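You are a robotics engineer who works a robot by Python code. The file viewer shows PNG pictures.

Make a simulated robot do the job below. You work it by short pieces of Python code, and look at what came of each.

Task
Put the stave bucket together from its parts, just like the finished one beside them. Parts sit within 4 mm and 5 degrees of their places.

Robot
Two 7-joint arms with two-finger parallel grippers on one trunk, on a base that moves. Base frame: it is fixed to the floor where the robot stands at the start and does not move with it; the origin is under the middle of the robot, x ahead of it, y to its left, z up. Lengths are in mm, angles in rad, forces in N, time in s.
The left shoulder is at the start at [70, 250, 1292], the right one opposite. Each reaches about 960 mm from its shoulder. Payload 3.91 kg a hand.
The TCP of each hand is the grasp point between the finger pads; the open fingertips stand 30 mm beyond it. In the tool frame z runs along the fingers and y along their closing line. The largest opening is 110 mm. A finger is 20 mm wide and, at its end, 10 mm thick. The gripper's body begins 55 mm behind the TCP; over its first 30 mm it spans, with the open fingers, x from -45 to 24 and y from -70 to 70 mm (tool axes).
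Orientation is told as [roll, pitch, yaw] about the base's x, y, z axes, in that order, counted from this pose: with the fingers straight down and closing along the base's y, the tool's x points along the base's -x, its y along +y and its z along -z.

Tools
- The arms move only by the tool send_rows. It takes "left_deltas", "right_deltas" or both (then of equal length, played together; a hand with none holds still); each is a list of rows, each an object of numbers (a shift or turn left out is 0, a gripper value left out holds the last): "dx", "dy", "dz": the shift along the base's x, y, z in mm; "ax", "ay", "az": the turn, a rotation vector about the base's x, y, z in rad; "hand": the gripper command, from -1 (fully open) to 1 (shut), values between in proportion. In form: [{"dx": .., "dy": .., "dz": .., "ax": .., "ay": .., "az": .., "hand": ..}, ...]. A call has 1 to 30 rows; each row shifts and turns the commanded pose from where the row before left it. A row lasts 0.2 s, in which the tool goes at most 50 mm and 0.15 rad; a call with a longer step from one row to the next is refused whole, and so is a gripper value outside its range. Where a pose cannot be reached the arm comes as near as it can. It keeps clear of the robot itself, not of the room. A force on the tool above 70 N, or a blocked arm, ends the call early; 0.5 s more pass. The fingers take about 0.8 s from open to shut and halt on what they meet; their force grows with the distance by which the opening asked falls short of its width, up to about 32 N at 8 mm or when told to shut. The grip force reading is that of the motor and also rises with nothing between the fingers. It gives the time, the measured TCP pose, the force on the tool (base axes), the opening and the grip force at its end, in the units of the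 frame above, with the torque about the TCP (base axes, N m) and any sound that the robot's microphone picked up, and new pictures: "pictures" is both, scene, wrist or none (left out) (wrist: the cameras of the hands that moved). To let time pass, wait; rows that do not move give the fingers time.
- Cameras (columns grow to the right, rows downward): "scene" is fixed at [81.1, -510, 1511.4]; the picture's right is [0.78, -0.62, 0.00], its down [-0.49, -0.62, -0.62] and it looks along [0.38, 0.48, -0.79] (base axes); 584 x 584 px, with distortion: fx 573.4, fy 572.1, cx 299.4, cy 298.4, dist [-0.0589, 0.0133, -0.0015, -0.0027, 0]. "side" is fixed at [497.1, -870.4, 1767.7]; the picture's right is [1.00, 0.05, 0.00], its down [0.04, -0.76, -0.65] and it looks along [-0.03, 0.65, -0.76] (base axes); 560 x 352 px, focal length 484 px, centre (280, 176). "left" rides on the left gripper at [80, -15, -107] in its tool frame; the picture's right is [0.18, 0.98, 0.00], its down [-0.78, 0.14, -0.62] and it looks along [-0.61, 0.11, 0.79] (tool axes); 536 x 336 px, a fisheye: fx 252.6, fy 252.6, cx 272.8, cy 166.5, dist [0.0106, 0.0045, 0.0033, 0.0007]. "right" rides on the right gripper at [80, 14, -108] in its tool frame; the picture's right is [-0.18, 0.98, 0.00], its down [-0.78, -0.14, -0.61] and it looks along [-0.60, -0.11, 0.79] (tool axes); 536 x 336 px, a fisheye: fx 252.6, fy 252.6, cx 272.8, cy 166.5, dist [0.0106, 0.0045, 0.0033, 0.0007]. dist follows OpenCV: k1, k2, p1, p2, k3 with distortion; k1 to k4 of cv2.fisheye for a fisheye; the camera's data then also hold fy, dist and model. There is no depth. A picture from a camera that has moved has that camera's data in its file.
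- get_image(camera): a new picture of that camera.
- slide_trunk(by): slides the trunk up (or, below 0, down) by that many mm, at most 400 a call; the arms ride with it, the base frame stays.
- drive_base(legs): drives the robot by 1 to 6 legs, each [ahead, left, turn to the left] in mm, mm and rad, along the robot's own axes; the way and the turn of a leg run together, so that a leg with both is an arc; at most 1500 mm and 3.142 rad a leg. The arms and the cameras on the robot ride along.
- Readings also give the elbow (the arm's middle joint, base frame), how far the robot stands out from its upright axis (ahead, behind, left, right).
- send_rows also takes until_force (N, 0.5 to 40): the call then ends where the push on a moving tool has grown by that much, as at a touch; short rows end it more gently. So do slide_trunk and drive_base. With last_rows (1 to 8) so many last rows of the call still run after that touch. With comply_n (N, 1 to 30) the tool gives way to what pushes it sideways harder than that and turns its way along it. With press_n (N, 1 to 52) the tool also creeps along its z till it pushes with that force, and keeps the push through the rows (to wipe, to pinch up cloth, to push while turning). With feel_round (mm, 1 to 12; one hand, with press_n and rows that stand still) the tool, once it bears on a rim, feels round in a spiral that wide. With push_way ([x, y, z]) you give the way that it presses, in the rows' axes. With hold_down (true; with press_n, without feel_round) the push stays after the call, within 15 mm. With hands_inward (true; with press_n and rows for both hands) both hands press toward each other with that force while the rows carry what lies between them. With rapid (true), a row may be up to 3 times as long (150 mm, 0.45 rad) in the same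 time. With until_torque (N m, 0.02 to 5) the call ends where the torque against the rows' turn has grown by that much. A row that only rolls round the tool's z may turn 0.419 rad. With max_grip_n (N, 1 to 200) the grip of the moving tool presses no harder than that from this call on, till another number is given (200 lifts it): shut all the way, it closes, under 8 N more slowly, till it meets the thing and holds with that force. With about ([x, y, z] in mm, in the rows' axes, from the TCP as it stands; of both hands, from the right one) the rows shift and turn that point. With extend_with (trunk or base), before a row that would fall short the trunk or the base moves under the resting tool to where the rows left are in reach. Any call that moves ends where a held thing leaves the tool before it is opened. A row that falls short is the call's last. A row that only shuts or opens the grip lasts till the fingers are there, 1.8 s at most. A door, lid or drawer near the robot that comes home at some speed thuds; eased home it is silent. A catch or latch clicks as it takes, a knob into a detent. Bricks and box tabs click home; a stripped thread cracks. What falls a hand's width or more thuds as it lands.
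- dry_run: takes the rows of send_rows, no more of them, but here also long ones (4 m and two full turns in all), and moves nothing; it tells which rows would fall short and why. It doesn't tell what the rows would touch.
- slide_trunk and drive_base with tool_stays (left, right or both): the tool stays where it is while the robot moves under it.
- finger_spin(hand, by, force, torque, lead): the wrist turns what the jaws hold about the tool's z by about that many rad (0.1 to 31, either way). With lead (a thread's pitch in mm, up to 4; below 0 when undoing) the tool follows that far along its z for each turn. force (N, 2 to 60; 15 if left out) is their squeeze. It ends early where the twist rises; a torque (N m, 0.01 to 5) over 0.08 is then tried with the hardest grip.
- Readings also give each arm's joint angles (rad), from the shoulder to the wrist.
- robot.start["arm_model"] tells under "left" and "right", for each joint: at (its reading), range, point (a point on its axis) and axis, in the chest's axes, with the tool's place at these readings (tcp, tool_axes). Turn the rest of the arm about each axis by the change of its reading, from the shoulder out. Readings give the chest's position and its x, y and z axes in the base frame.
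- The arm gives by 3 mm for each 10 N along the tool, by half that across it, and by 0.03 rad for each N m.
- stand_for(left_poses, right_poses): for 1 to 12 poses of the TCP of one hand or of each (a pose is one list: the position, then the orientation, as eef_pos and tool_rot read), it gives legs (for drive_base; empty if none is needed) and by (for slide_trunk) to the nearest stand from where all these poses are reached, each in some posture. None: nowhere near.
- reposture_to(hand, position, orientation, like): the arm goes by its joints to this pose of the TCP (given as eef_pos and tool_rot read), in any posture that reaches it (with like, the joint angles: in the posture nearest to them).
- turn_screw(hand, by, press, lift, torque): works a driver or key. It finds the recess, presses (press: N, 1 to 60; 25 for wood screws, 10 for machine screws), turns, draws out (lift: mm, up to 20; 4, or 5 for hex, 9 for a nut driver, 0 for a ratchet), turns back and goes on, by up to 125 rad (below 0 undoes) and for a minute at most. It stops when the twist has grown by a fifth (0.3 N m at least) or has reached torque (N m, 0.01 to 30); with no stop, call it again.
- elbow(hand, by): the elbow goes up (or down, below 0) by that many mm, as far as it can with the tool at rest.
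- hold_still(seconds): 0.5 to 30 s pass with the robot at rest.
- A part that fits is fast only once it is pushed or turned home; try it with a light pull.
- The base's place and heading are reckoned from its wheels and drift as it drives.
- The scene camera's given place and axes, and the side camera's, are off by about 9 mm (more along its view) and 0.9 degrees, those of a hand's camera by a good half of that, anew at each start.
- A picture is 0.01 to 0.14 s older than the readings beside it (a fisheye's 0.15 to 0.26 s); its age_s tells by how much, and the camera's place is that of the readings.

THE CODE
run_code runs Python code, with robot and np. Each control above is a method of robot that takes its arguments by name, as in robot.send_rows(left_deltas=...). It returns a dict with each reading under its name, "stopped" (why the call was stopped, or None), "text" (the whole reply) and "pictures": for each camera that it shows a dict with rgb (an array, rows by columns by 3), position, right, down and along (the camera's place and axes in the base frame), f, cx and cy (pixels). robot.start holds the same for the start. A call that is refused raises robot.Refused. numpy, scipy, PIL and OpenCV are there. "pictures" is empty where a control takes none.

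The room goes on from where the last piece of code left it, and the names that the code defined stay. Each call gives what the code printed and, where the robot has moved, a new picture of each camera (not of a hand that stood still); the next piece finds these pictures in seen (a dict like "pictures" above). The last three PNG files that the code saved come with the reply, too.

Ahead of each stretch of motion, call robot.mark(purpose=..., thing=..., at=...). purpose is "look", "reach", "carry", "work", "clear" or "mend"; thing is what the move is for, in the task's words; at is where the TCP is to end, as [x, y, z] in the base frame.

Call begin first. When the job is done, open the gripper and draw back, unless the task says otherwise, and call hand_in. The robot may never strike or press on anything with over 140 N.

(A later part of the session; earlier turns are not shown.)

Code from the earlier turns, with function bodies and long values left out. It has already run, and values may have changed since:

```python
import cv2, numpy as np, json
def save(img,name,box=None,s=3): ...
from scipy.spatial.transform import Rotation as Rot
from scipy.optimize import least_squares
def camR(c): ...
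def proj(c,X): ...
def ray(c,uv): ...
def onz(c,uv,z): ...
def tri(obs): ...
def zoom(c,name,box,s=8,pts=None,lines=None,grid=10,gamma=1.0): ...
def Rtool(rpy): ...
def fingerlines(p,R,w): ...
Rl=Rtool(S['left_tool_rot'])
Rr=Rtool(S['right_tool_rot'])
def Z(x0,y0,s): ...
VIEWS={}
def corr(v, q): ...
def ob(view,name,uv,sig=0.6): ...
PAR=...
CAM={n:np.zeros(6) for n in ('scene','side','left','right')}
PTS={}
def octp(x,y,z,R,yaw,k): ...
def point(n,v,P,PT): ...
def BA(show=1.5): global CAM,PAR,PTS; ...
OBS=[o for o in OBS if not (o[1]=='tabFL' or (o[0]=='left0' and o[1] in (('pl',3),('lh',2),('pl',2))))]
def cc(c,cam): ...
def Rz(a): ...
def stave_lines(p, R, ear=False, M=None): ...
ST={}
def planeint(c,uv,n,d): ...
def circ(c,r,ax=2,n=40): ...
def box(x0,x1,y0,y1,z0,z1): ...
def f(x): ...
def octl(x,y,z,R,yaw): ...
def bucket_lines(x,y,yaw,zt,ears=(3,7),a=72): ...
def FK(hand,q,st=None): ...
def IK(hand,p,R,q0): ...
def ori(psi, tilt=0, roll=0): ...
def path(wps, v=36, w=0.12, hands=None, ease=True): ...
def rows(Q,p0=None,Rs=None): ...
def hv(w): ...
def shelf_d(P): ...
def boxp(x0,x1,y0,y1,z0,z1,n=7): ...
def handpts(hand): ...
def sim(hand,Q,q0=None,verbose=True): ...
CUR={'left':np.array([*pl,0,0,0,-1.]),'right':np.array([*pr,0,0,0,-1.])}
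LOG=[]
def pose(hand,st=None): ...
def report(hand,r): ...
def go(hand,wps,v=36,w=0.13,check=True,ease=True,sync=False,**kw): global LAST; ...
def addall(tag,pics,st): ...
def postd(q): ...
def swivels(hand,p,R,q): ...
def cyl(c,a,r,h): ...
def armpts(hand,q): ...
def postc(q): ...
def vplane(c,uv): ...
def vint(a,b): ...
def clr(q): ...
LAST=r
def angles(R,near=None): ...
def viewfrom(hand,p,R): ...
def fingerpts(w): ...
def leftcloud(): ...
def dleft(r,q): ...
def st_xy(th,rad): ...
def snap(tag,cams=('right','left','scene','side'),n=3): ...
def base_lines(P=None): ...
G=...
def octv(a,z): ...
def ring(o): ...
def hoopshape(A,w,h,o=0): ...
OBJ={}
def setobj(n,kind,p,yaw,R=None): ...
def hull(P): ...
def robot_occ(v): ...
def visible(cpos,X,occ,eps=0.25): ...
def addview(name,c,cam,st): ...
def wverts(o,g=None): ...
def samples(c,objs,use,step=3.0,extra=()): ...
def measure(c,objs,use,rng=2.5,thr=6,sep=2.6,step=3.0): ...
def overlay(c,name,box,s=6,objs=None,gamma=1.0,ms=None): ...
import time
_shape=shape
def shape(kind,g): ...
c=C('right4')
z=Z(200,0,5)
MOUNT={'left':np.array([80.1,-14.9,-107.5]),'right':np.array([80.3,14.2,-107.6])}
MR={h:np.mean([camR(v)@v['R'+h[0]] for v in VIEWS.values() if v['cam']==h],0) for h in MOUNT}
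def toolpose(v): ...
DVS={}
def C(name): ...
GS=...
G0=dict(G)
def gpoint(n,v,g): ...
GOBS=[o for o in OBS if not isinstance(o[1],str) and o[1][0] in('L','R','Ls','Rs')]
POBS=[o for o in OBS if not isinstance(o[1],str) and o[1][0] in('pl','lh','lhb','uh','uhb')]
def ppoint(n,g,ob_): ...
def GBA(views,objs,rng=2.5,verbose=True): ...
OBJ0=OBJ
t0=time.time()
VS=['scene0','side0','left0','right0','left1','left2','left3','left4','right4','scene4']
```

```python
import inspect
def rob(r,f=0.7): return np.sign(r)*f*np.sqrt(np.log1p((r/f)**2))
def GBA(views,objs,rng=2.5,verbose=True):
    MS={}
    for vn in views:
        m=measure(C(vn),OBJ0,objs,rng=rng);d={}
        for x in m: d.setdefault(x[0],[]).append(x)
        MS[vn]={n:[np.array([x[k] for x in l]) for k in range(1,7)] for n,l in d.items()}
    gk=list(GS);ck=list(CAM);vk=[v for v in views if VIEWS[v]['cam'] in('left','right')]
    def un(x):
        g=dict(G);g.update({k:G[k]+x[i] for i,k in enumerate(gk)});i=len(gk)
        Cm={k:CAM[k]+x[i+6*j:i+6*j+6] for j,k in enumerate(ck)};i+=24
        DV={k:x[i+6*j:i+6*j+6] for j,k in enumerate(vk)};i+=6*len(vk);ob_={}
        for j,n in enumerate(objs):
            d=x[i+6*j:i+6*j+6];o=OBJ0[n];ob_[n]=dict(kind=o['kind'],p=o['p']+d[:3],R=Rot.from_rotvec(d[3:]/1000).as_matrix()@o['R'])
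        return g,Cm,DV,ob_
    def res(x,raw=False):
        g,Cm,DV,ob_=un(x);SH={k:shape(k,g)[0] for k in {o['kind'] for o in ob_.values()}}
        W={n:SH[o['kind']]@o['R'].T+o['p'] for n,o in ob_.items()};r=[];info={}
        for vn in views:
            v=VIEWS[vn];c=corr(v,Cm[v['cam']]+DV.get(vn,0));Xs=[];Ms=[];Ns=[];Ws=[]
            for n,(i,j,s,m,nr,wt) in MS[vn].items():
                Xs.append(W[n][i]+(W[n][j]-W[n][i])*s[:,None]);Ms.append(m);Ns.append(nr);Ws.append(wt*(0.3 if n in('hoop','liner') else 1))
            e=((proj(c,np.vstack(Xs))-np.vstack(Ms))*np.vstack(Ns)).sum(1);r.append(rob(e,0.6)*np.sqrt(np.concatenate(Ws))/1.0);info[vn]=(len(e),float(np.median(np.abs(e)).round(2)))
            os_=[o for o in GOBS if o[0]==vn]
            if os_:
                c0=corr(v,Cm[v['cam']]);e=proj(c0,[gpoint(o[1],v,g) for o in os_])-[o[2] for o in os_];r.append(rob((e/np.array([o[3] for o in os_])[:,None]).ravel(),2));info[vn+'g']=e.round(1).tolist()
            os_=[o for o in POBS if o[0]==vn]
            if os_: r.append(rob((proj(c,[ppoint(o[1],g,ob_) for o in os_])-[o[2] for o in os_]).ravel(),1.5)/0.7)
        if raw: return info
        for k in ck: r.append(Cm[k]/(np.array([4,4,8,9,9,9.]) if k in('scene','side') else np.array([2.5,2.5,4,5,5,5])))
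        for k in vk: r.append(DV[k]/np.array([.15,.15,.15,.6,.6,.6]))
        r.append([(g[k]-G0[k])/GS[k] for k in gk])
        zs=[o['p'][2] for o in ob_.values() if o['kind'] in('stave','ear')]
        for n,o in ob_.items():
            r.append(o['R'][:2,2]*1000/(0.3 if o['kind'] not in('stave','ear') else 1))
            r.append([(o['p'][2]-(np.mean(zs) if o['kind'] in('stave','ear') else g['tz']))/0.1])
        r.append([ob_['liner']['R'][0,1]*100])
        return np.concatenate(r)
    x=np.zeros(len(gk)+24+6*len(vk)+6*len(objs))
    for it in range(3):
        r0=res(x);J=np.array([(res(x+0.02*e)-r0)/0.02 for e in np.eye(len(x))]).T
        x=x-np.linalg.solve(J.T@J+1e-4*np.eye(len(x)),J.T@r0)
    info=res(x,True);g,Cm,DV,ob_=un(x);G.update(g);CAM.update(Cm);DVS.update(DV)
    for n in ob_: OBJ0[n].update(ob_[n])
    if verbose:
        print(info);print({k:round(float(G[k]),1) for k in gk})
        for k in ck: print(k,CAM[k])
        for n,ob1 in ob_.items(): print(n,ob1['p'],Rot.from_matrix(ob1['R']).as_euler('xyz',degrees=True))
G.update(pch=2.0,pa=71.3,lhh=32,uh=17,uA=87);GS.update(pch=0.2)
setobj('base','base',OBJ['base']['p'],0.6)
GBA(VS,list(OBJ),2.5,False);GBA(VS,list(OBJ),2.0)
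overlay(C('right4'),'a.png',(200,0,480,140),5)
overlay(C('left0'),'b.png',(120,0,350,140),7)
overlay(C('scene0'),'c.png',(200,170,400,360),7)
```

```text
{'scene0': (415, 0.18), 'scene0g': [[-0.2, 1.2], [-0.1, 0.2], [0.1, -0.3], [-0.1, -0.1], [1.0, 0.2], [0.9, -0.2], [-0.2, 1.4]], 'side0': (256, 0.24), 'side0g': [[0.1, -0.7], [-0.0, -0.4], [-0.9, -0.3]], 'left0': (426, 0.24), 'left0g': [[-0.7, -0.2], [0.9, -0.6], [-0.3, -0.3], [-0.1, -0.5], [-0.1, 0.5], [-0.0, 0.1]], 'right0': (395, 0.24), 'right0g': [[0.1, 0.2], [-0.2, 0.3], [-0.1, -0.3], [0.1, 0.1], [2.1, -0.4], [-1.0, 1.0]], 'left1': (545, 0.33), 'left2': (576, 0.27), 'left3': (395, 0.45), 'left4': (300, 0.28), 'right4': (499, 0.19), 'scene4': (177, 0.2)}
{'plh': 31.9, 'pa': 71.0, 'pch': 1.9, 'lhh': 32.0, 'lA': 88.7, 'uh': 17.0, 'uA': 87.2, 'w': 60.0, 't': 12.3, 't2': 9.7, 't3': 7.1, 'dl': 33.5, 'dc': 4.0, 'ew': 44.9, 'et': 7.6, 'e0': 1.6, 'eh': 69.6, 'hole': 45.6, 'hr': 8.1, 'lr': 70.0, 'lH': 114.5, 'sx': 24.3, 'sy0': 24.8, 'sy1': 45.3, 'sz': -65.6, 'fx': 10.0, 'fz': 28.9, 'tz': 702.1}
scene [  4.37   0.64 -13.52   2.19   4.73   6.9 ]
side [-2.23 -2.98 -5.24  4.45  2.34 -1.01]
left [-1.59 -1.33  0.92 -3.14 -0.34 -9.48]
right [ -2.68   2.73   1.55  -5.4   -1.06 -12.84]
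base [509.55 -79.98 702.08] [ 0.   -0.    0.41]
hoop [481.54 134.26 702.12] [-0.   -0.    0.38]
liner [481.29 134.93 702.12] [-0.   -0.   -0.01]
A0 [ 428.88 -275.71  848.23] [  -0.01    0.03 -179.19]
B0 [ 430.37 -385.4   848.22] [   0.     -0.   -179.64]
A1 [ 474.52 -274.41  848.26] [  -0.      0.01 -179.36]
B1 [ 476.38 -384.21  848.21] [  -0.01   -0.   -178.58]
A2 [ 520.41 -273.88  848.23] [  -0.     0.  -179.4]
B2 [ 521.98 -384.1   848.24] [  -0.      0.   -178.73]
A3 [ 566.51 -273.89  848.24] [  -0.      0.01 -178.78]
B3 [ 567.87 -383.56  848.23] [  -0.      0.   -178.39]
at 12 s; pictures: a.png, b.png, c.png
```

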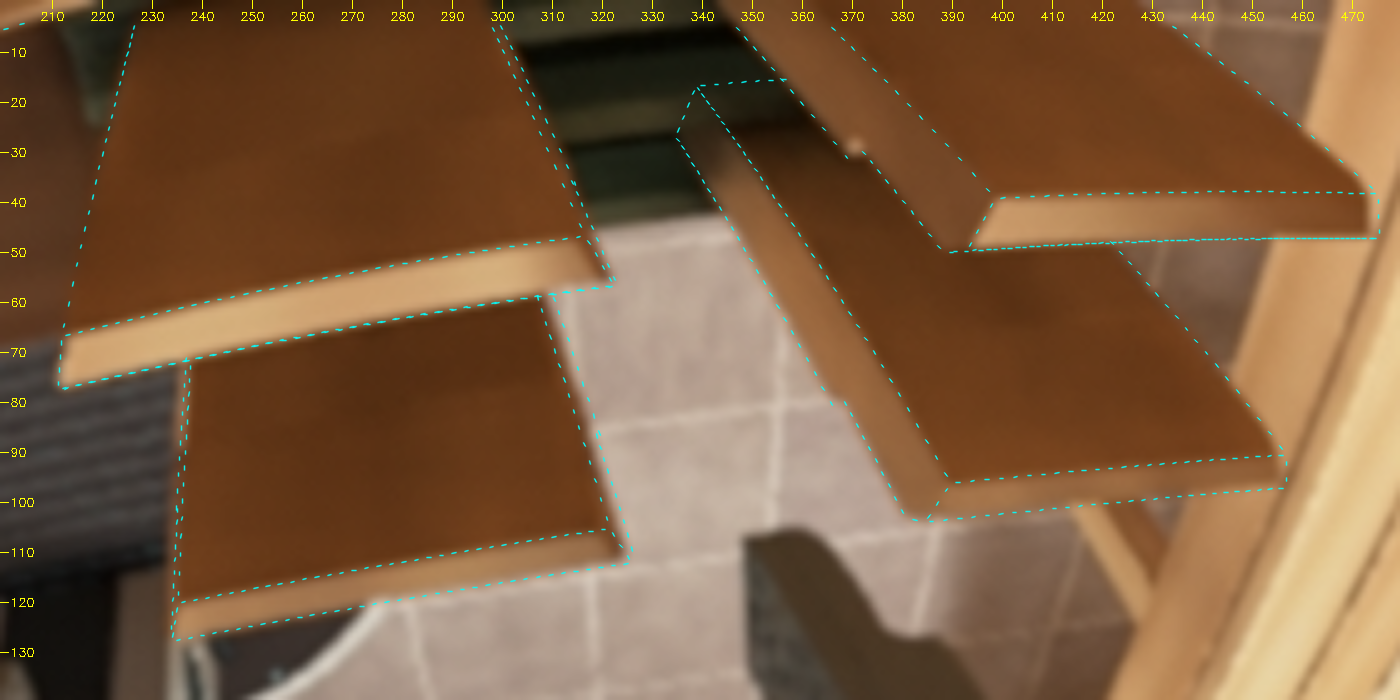

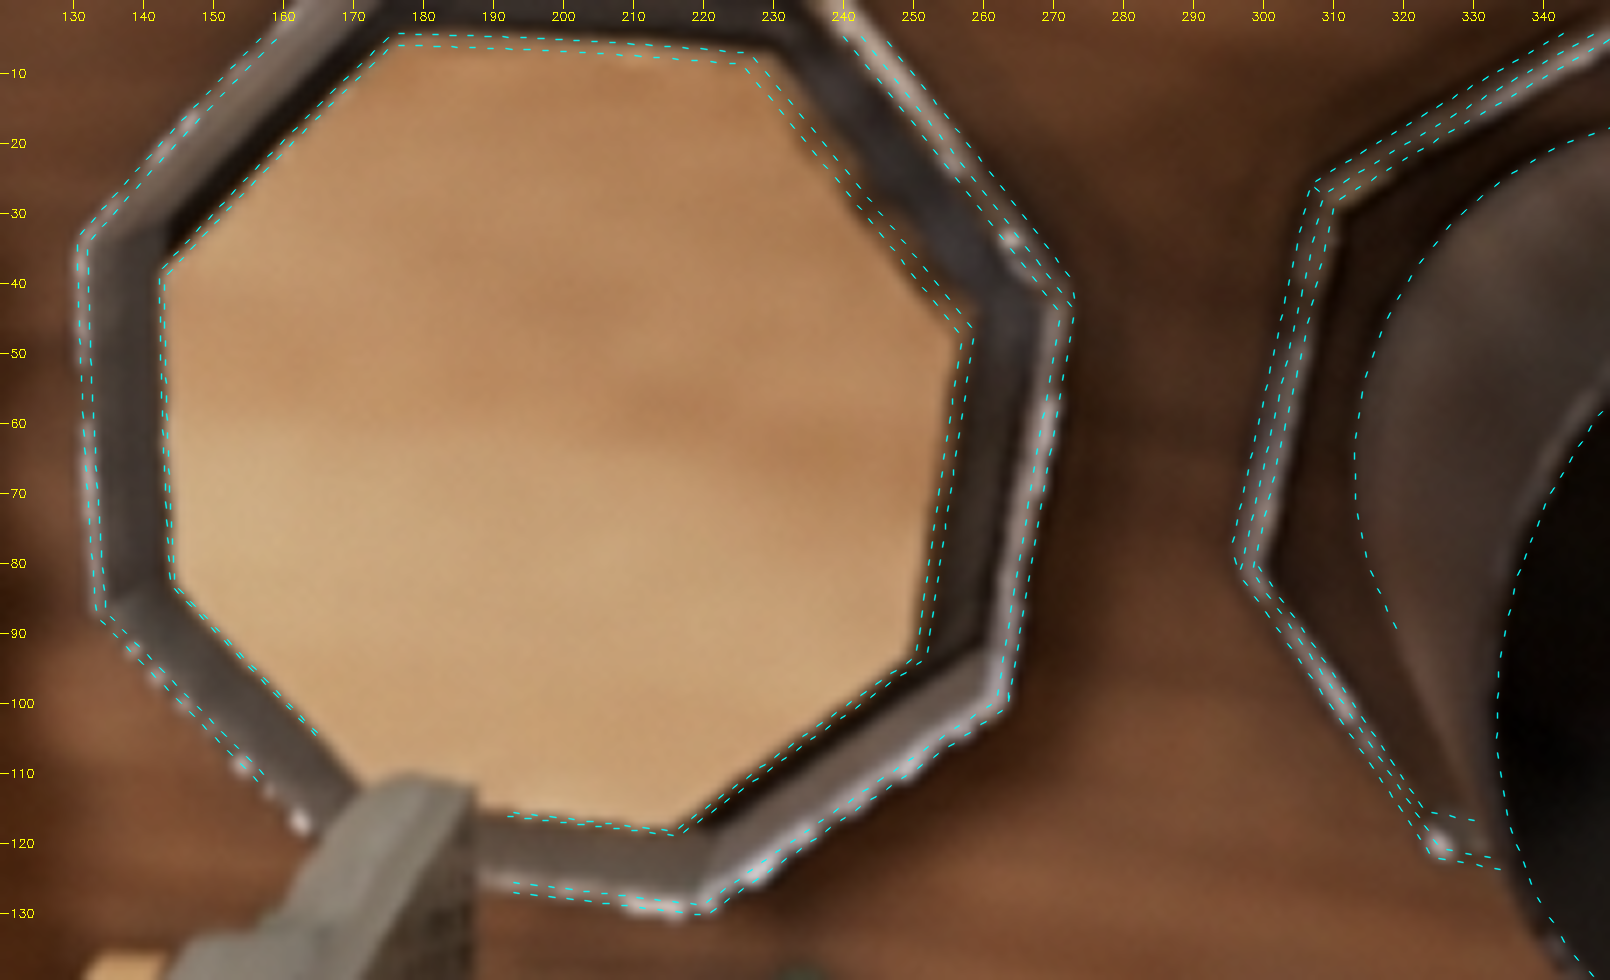

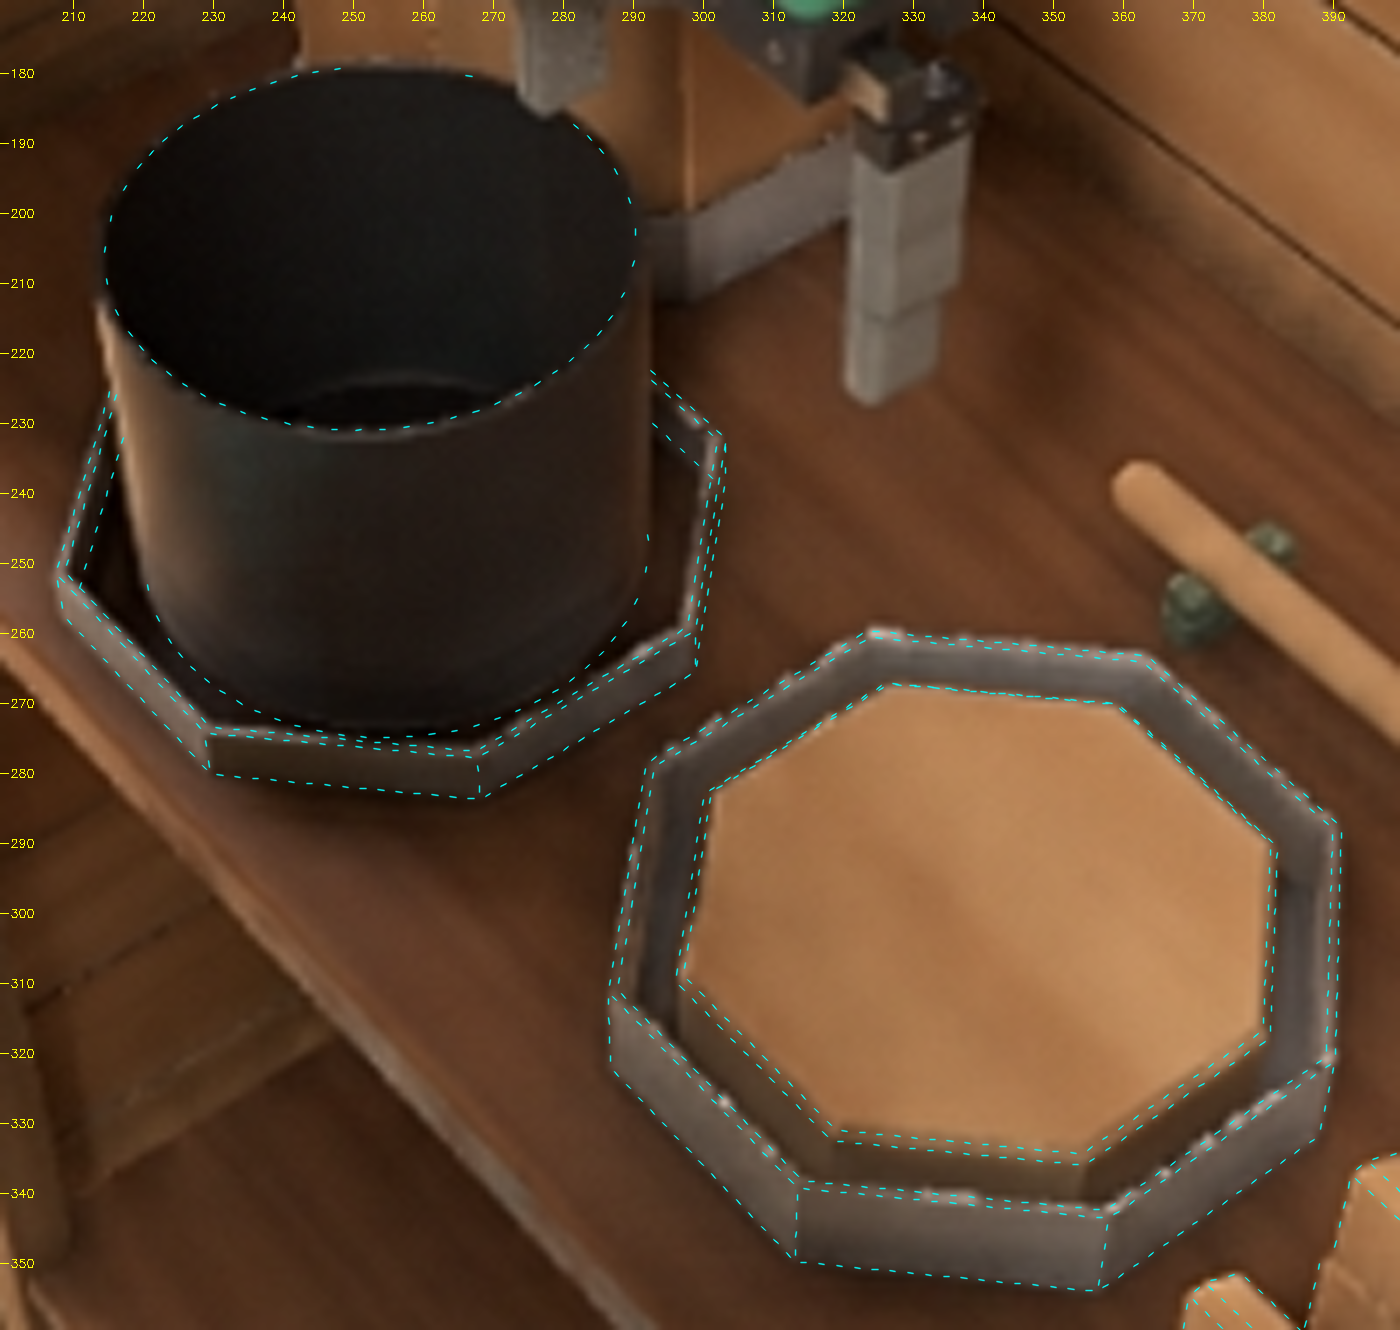

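```python
def truepose(hand='right'):
    c=dict(robot.get_image(camera=hand)['pictures'][hand]);c['cam']=hand;return toolpose(c)
def report(hand,r):
    p,R=truepose(hand);c=CUR[hand]
    print(hand,'stop',r['stopped'],'t',r['clock'],'pos',p,'err',p-c[:3],'rerr',(Rot.from_matrix(R@ori(*c[3:6]).T).as_rotvec()*1000).round(),'F',r[hand+'_force'],'T',r[hand+'_wrist_torque'],'w',r[hand+'_gripper_width'],'gf',r[hand+'_gripper_force'],'elbow',r[hand+'_elbow'],'q',r[hand+'_joint angles'])
    for l in r['text'].split('\n'):
        if any(k in l for k in('leant','sound','heard','short','thud','click','stopped','mean force')): print('   >>',l)
def go(wps,v=36,w=0.13,check=True,ease=True,hand='right',still=0,sync=True,**kw):
    global LAST
    s=CUR[hand].copy()
    if sync:
        p,R=truepose(hand);s[:3]=p;s[3:6]=angles(R,s[3])
    Q=path([s]+[list(a) for a in wps],v,w,ease=ease)
    if still: Q=np.vstack([Q]+[Q[-1:]]*still)
    rw=rows(Q)
    if check:
        o=sim(hand,Q)
        assert min(o[:,1].min(),o[:,2].min())>5,'shelf'
        t=robot.dry_run(**{hand+'_deltas':rw[:30]})['text']
        if t!='every row is in reach': print(t);raise RuntimeError('not in reach')
    for i in range(0,len(rw),30):
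        r=robot.send_rows(**{hand+'_deltas':rw[i:i+30]},**kw);LAST=r;LOG.append(r)
        CUR[hand]=Q[min(i+30,len(rw))].copy()
        if r['stopped']: break
    report(hand,r)
    if r['stopped'] and 'until_force' not in kw: raise RuntimeError(r['text'])
    return r
def grip(h,hand='right',**kw):
    global LAST
    r=robot.send_rows(**{hand+'_deltas':[dict(hand=float(h))]},**kw);LAST=r;LOG.append(r);CUR[hand][6]=h;report(hand,r);return r
def snap(tag,cams=('right','left','scene','side'),n=3):
    out={}
    for cam in cams:
        ps=[robot.get_image(camera=cam)['pictures'][cam] for _ in range(n)]
        c=dict(ps[-1]);c['rgb']=np.mean([p['rgb'] for p in ps],0).round().astype(np.uint8);addview(cam+tag,c,cam,LAST)
    tl,tr_=truepose('left'),truepose('right')
    for cam in cams:
        v=VIEWS[cam+tag];v['pl'],v['Rl']=tl;v['pr'],v['Rr']=tr_;out[cam]=C(cam+tag)
    return out
import copy
OBJ0=copy.deepcopy(OBJ)
o=OBJ['A0'];R=ori(-179.3,-18);tp=o['p']+o['R']@[9.7,0,-18.2]-19*R[:,2];print(tp)
robot.mark(purpose='reach',thing='first stave',at=tp.tolist())
go([[*tp,-179.3,-18,0,hv(84)]],v=20)
grip(1)
HELD={}
def attach(n):
    p,R=truepose();o=OBJ[n];HELD.update(n=n,p=R.T@(o['p']-p),R=R.T@o['R'])
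attach('A0');print(HELD)
```

```text
[ 425.06 -275.77  848.09]
n 4 err 0.0000 shelf hand 42 wrist 89 post 616 elbow [ 240. -548. 1084.] q [ 0.65  0.89 -1.11  1.87 -1.93  1.66  0.87] j7 0.87 0.89
right stop None t 13.5 pos [ 424.94 -276.09  848.47] err [-0.13 -0.31  0.38] rerr [ 1.  9. -0.] F [0.0, 0.2, 0.2] T [0.03, -0.01, -0.02] w 84.8 gf 0.1 elbow [239.4, -550.6, 1084.9] q [0.651, 0.885, -1.105, 1.869, -1.929, 1.66, 0.867]
right stop None t 14.6 pos [ 424.45 -276.91  847.99] err [-0.61 -1.14 -0.1 ] rerr [ 1.  1. -1.] F [-0.5, -0.5, 0.6] T [-0.04, 0.01, 0.0] w 66.6 gf 31.9 elbow [238.4, -549.2, 1084.0] q [0.651, 0.888, -1.105, 1.873, -1.934, 1.655, 0.869]
   >> left_mean force: [-0.22, -0.02, -0.07]
   >> right_mean force: [0.03, -0.31, -0.12]
{'n': 'A0', 'p': array([ 4.16, -1.15, -1.6 ]), 'R': array([[-0.95,  0.  , -0.31],
       [ 0.  ,  1.  , -0.  ],
       [ 0.31, -0.  , -0.95]])}
at 15 s; pictures: scene, right, side
```

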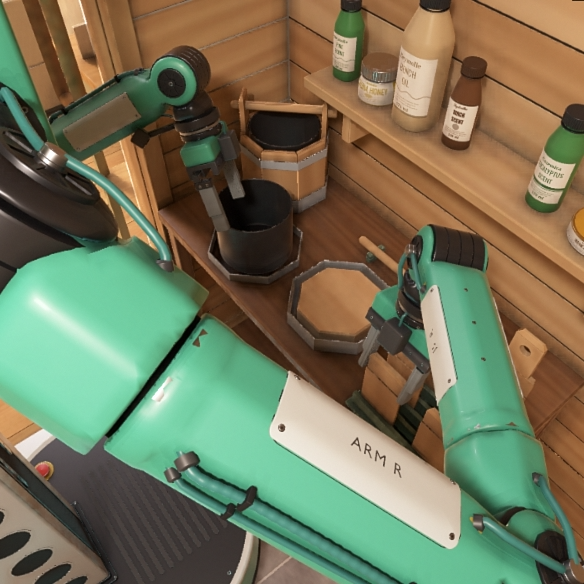

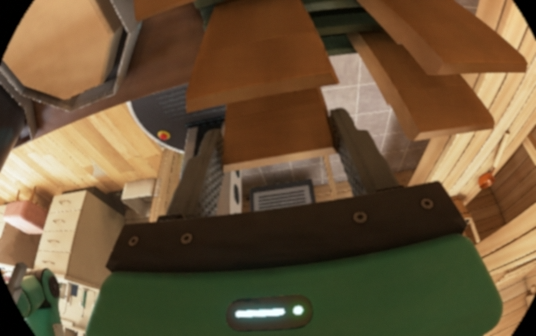

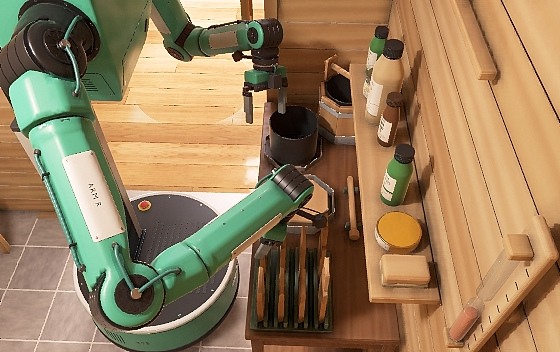

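```python
RIN=73.6
def slot(th,dr=0,ztop=848,dt=0):
    b=OBJ['base'];R=b['R']@Rz(np.radians(th));p=b['p']+R@[RIN+dr,dt,0];p[2]=ztop;return p,R
def toolfor(p,R,near,h=1):
    Rt=R@HELD['R'].T;return np.array([*(p-Rt@HELD['p']),*angles(Rt,near),h])
def sync_held(v=None):
    p,R=truepose();o=OBJ[HELD['n']];o['p']=p+R@HELD['p'];o['R']=R@HELD['R']
HELD['p'][1]=0
T=toolfor(*slot(0,-5,886),0);print(T)
c=CUR['right']
robot.mark(purpose='carry',thing='first stave to the far side of the base',at=toolfor(*slot(0,0,846),0)[:3].tolist())
go([[c[0],c[1],c[2]+30,*c[3:]],[432,-235,893,-160,-18,0,1],[485,-135,896,-80,-18,0,1],T],w=0.14,still=2)
sync_held();V=snap('5')
overlay(V['right'],'a.png',(170,0,400,190),6)
overlay(V['left'],'b.png',(200,60,380,230),7)
overlay(V['scene'],'c.png',(280,150,460,360),6)
```

```text
[582.6  -79.47 885.77   0.28 -18.08   0.04   1.  ]
n 27 err 0.0000 shelf hand 20 wrist 65 post 408 elbow [ 411. -418. 1167.] q [ 1.23  0.49 -1.73  1.72 -2.25  1.24 -1.75] j7 -1.75 0.88
right stop None t 20.5 pos [584.22 -77.67 885.52] err [ 1.63  1.8  -0.25] rerr [ 0. -2.  1.] F [1.1, -0.2, -0.1] T [0.01, 0.02, 0.01] w 66.6 gf 31.3 elbow [419.6, -412.9, 1195.6] q [1.318, 0.466, -1.841, 1.719, -2.203, 1.178, -1.691]
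   >> left_mean force: [0.2, -0.12, 0.25]
   >> right_mean force: [-0.05, -0.11, -0.73]
at 20 s; pictures: scene, right, side, a.png, b.png, c.png
```

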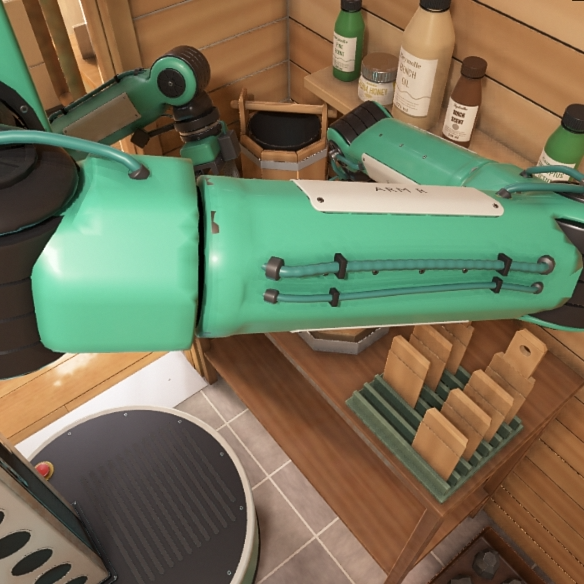

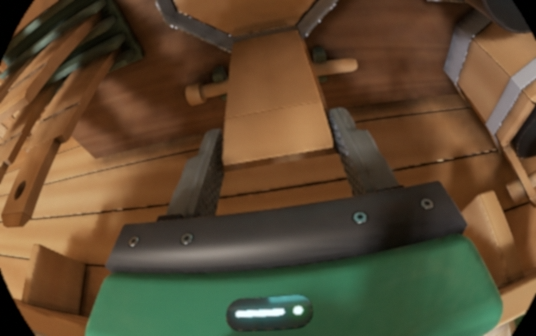

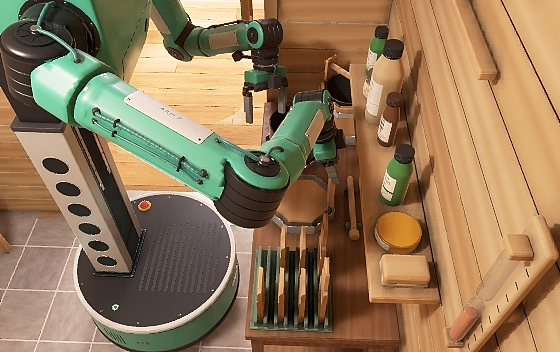

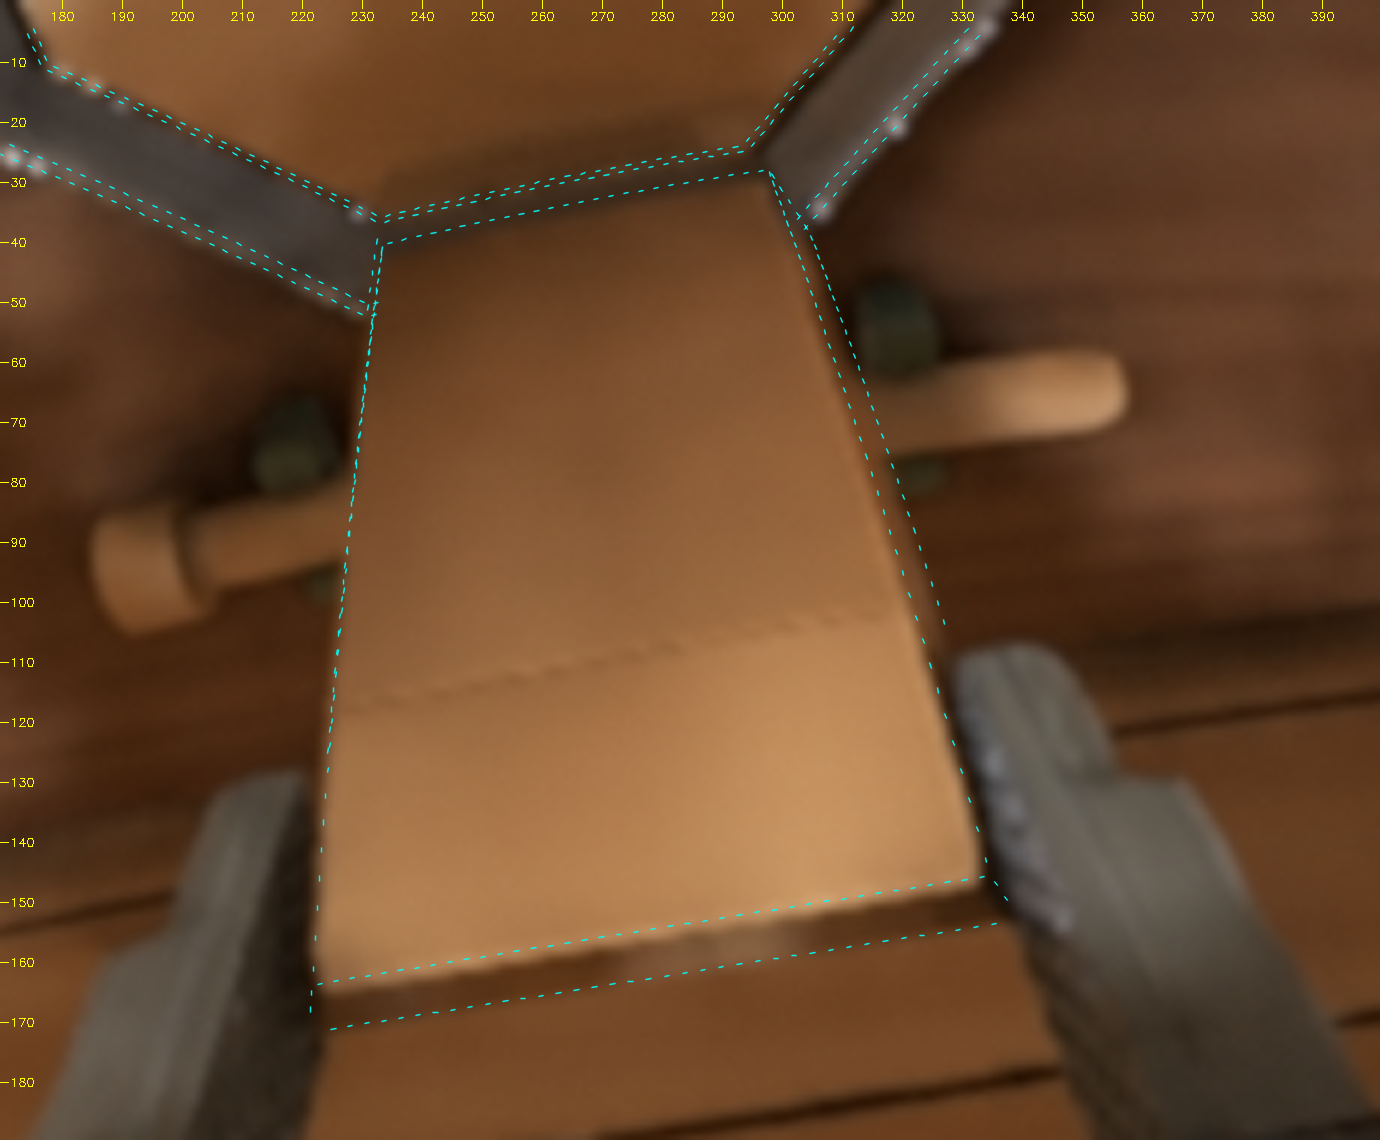

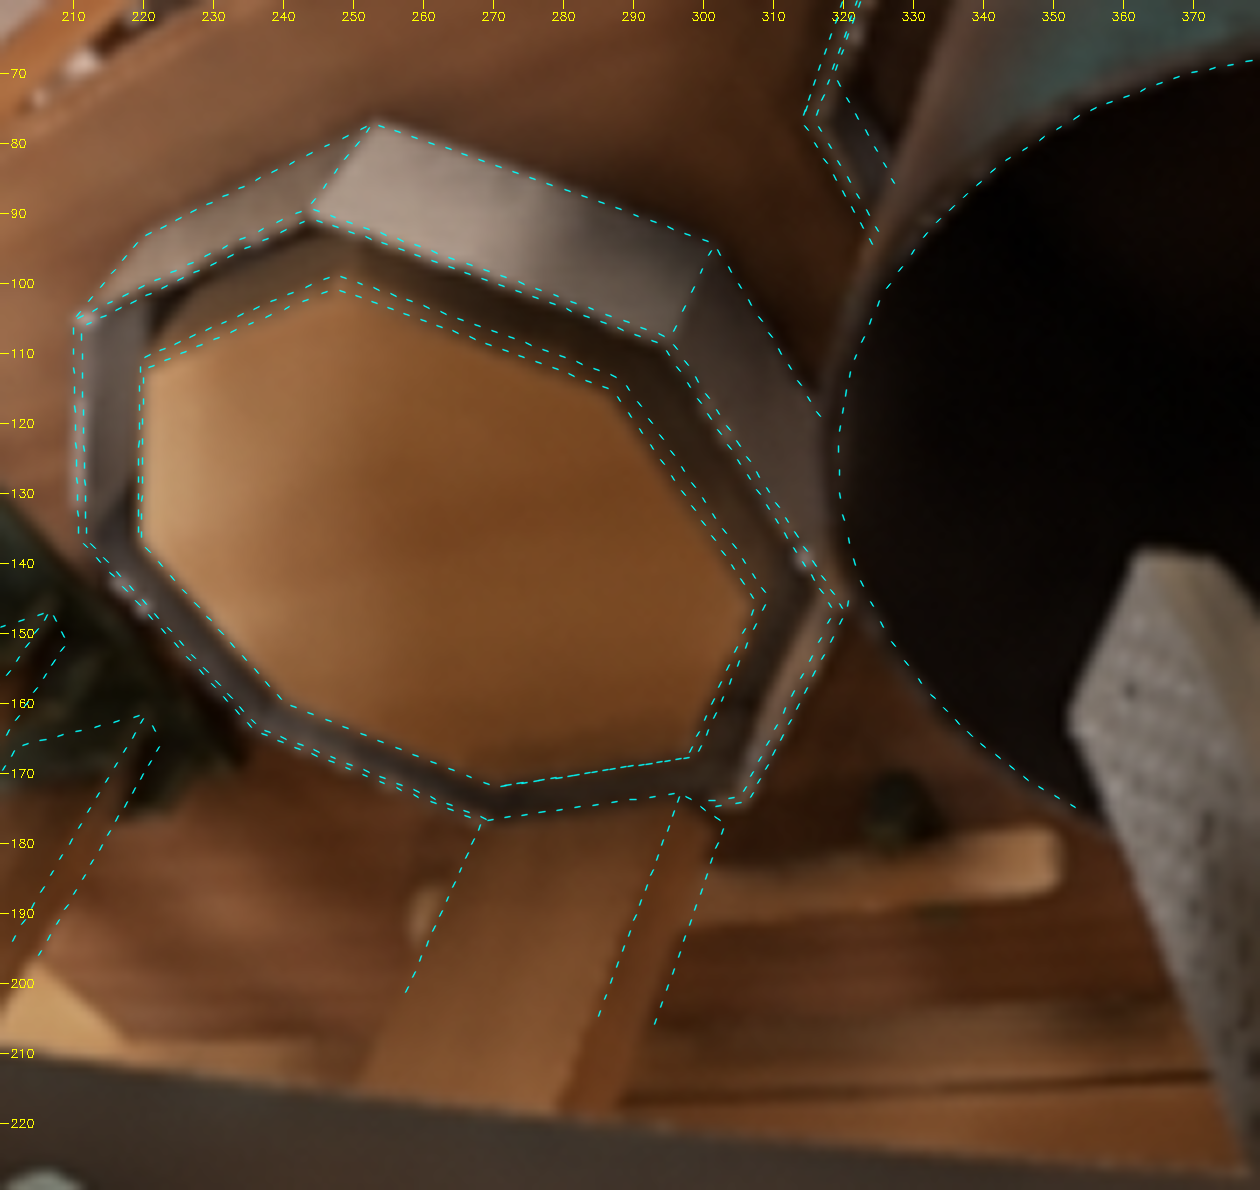

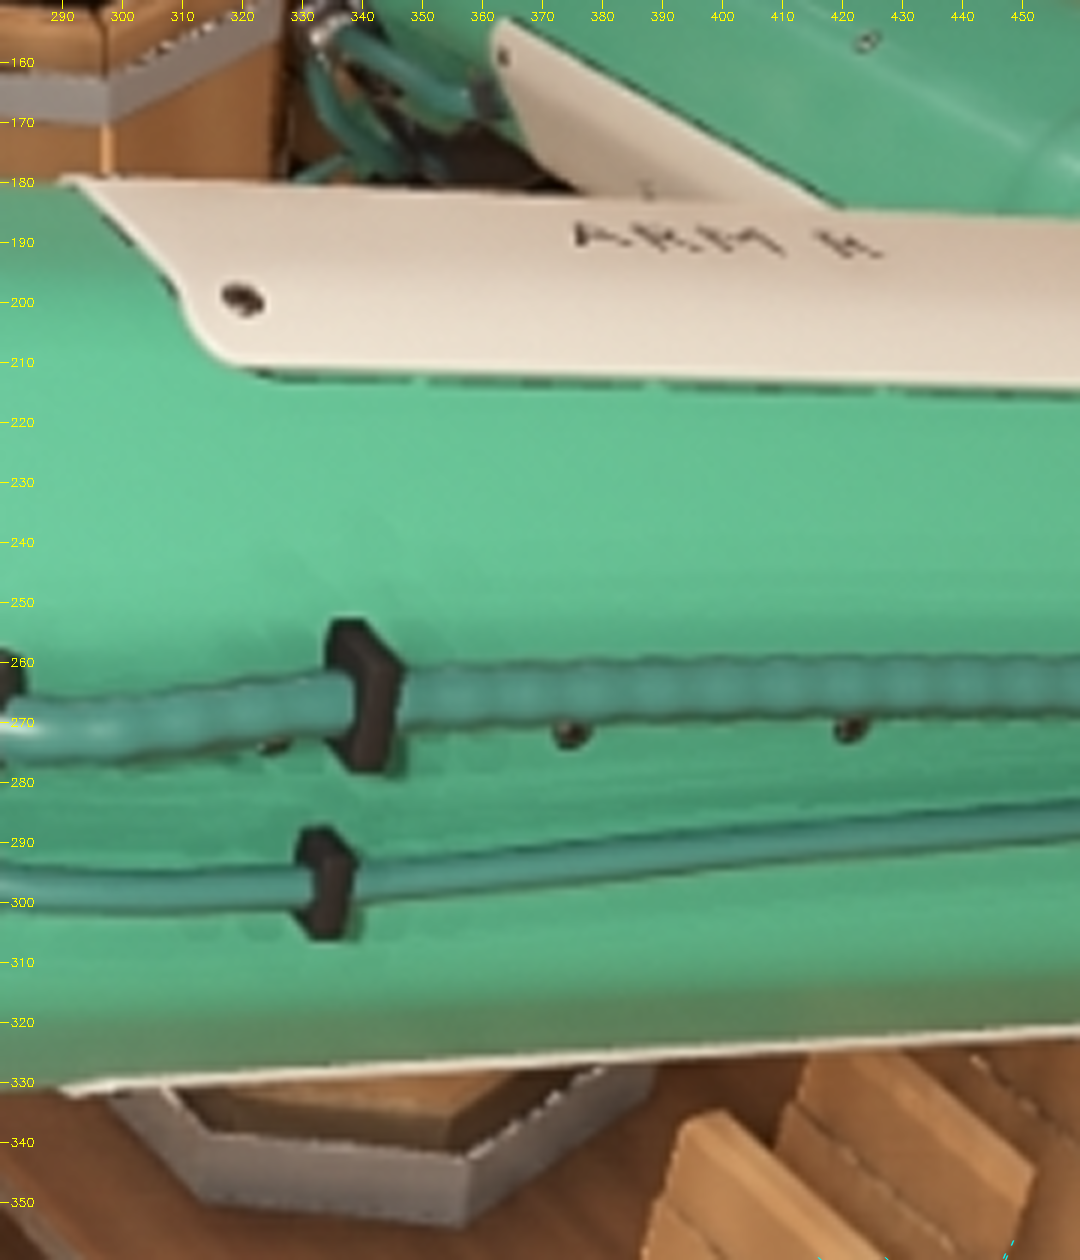

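```python
def LFIT(tag,free,cams=('right','left','scene','side'),iters=(2.5,1.8,1.5),fixed=None,dv=(0.4,1.5),verbose=True,sep=2.6):
    # free: name -> (sigma mm, sigma mrad) or six sigmas in base axes
    views=[c+tag for c in cams];use=list(free)+[n for n in (fixed if fixed is not None else OBJ) if n not in free]
    O0={n:copy.deepcopy(OBJ[n]) for n in free};names=list(free);x=np.zeros(6*len(names)+6*len(views))
    sig=np.concatenate([np.repeat(free[n],3) if len(free[n])==2 else free[n] for n in names]+[np.repeat(dv,3)]*len(views)).astype(float)
    SH={k:shape(k,G)[0] for k in {o['kind'] for o in OBJ.values()}}
    def un(x):
        ob_=dict(OBJ)
        for j,n in enumerate(names):
            d=x[6*j:6*j+6];ob_[n]=dict(kind=O0[n]['kind'],p=O0[n]['p']+d[:3],R=Rot.from_rotvec(d[3:]/1000).as_matrix()@O0[n]['R'])
        i=6*len(names);return ob_,{v:corr(VIEWS[v],CAM[VIEWS[v]['cam']]+x[i+6*j:i+6*j+6]) for j,v in enumerate(views)}
    for rng in iters:
        ob_,cs_=un(x);MS={}
        for vn in views:
            d={}
            for m in measure(cs_[vn],ob_,use,rng=rng,thr=4,sep=sep): d.setdefault(m[0],[]).append(m)
            MS[vn]={n:[np.array([m[k] for m in l]) for k in range(1,7)] for n,l in d.items()}
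        def res(x,raw=False):
            ob_,cs_=un(x);W={n:SH[ob_[n]['kind']]@ob_[n]['R'].T+ob_[n]['p'] for n in use};r=[];info={}
            for vn in views:
                for n,(i,j,s,m,nr,wt) in MS[vn].items():
                    e=((proj(cs_[vn],W[n][i]+(W[n][j]-W[n][i])*s[:,None])-m)*nr).sum(1)
                    r.append(rob(e,0.6)*np.sqrt(wt*(1 if n in free or n=='base' else 0.25))/0.8)
                    if n in free or n=='base': info[vn[:2]+':'+n]=(len(e),float(np.median(np.abs(e)).round(2)))
            return info if raw else np.concatenate(r+[x/sig])
        for it in range(3):
            r0=res(x);J=np.array([(res(x+0.02*e)-r0)/0.02 for e in np.eye(len(x))]).T;x=x-np.linalg.solve(J.T@J,J.T@r0)
    ob_,cs_=un(x);sd_=np.sqrt(np.diag(np.linalg.inv(J.T@J)))
    for j,v in enumerate(views): DVS[v]=x[6*len(names)+6*j:][:6]
    if verbose:
        print(res(x,True))
        for j,n in enumerate(names): print(n,'moved',x[6*j:6*j+6].round(1),'sd',sd_[6*j:6*j+6].round(1))
        print('views',{v:DVS[v].round(1).tolist() for v in views})
    for n in names: OBJ[n].update(ob_[n])
    return {VIEWS[v]['cam']:cs_[v] for v in views}
def inslot(n,th):
    o=OBJ[n];p,R=slot(th,0,0);top=R.T@(o['p']-p);foot=R.T@(o['p']+o['R']@[0,0,-G['H']]-p)
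    print(n,'slot',th,'top r,t,z',top,'foot r,t,z',foot,'rot deg',np.degrees(Rot.from_matrix(R.T@o['R']).as_rotvec()))
    return top,foot
V=LFIT('5',{'A0':(1.5,15)});inslot('A0',0)
zoom(V['right'],'a.png',(160,0,350,80),8,gamma=0.6)
overlay(V['side'],'b.png',(270,120,370,240),9)
overlay(V['left'],'c.png',(240,150,330,225),12,gamma=0.7)
```

```text
{'ri:base': (1, 0.82), 'ri:A0': (191, 0.23), 'le:base': (85, 0.25), 'le:A0': (32, 0.24), 'si:base': (33, 0.19), 'si:A0': (6, 0.13)}
A0 moved [-1.5 -0.5  1.6 -7.9 -8.1 -3.1] sd [0.4 0.3 0.4 2.2 3.3 5. ]
views {'right5': [-0.2, -0.2, -0.4, -1.3, 2.3, -0.5], 'left5': [-0.2, -0.0, 0.0, 0.2, -0.5, 0.8], 'scene5': [0.0, 0.0, -0.0, 0.2, -0.3, -0.3], 'side5': [0.0, -0.0, -0.0, -0.5, -0.0, 0.2]}
A0 slot 0 top r,t,z [ -4.81   1.28 887.39] foot r,t,z [ -3.45   0.18 747.4 ] rot deg [-0.45 -0.56 -0.15]
at 20 s; pictures: a.png, b.png, c.png
```

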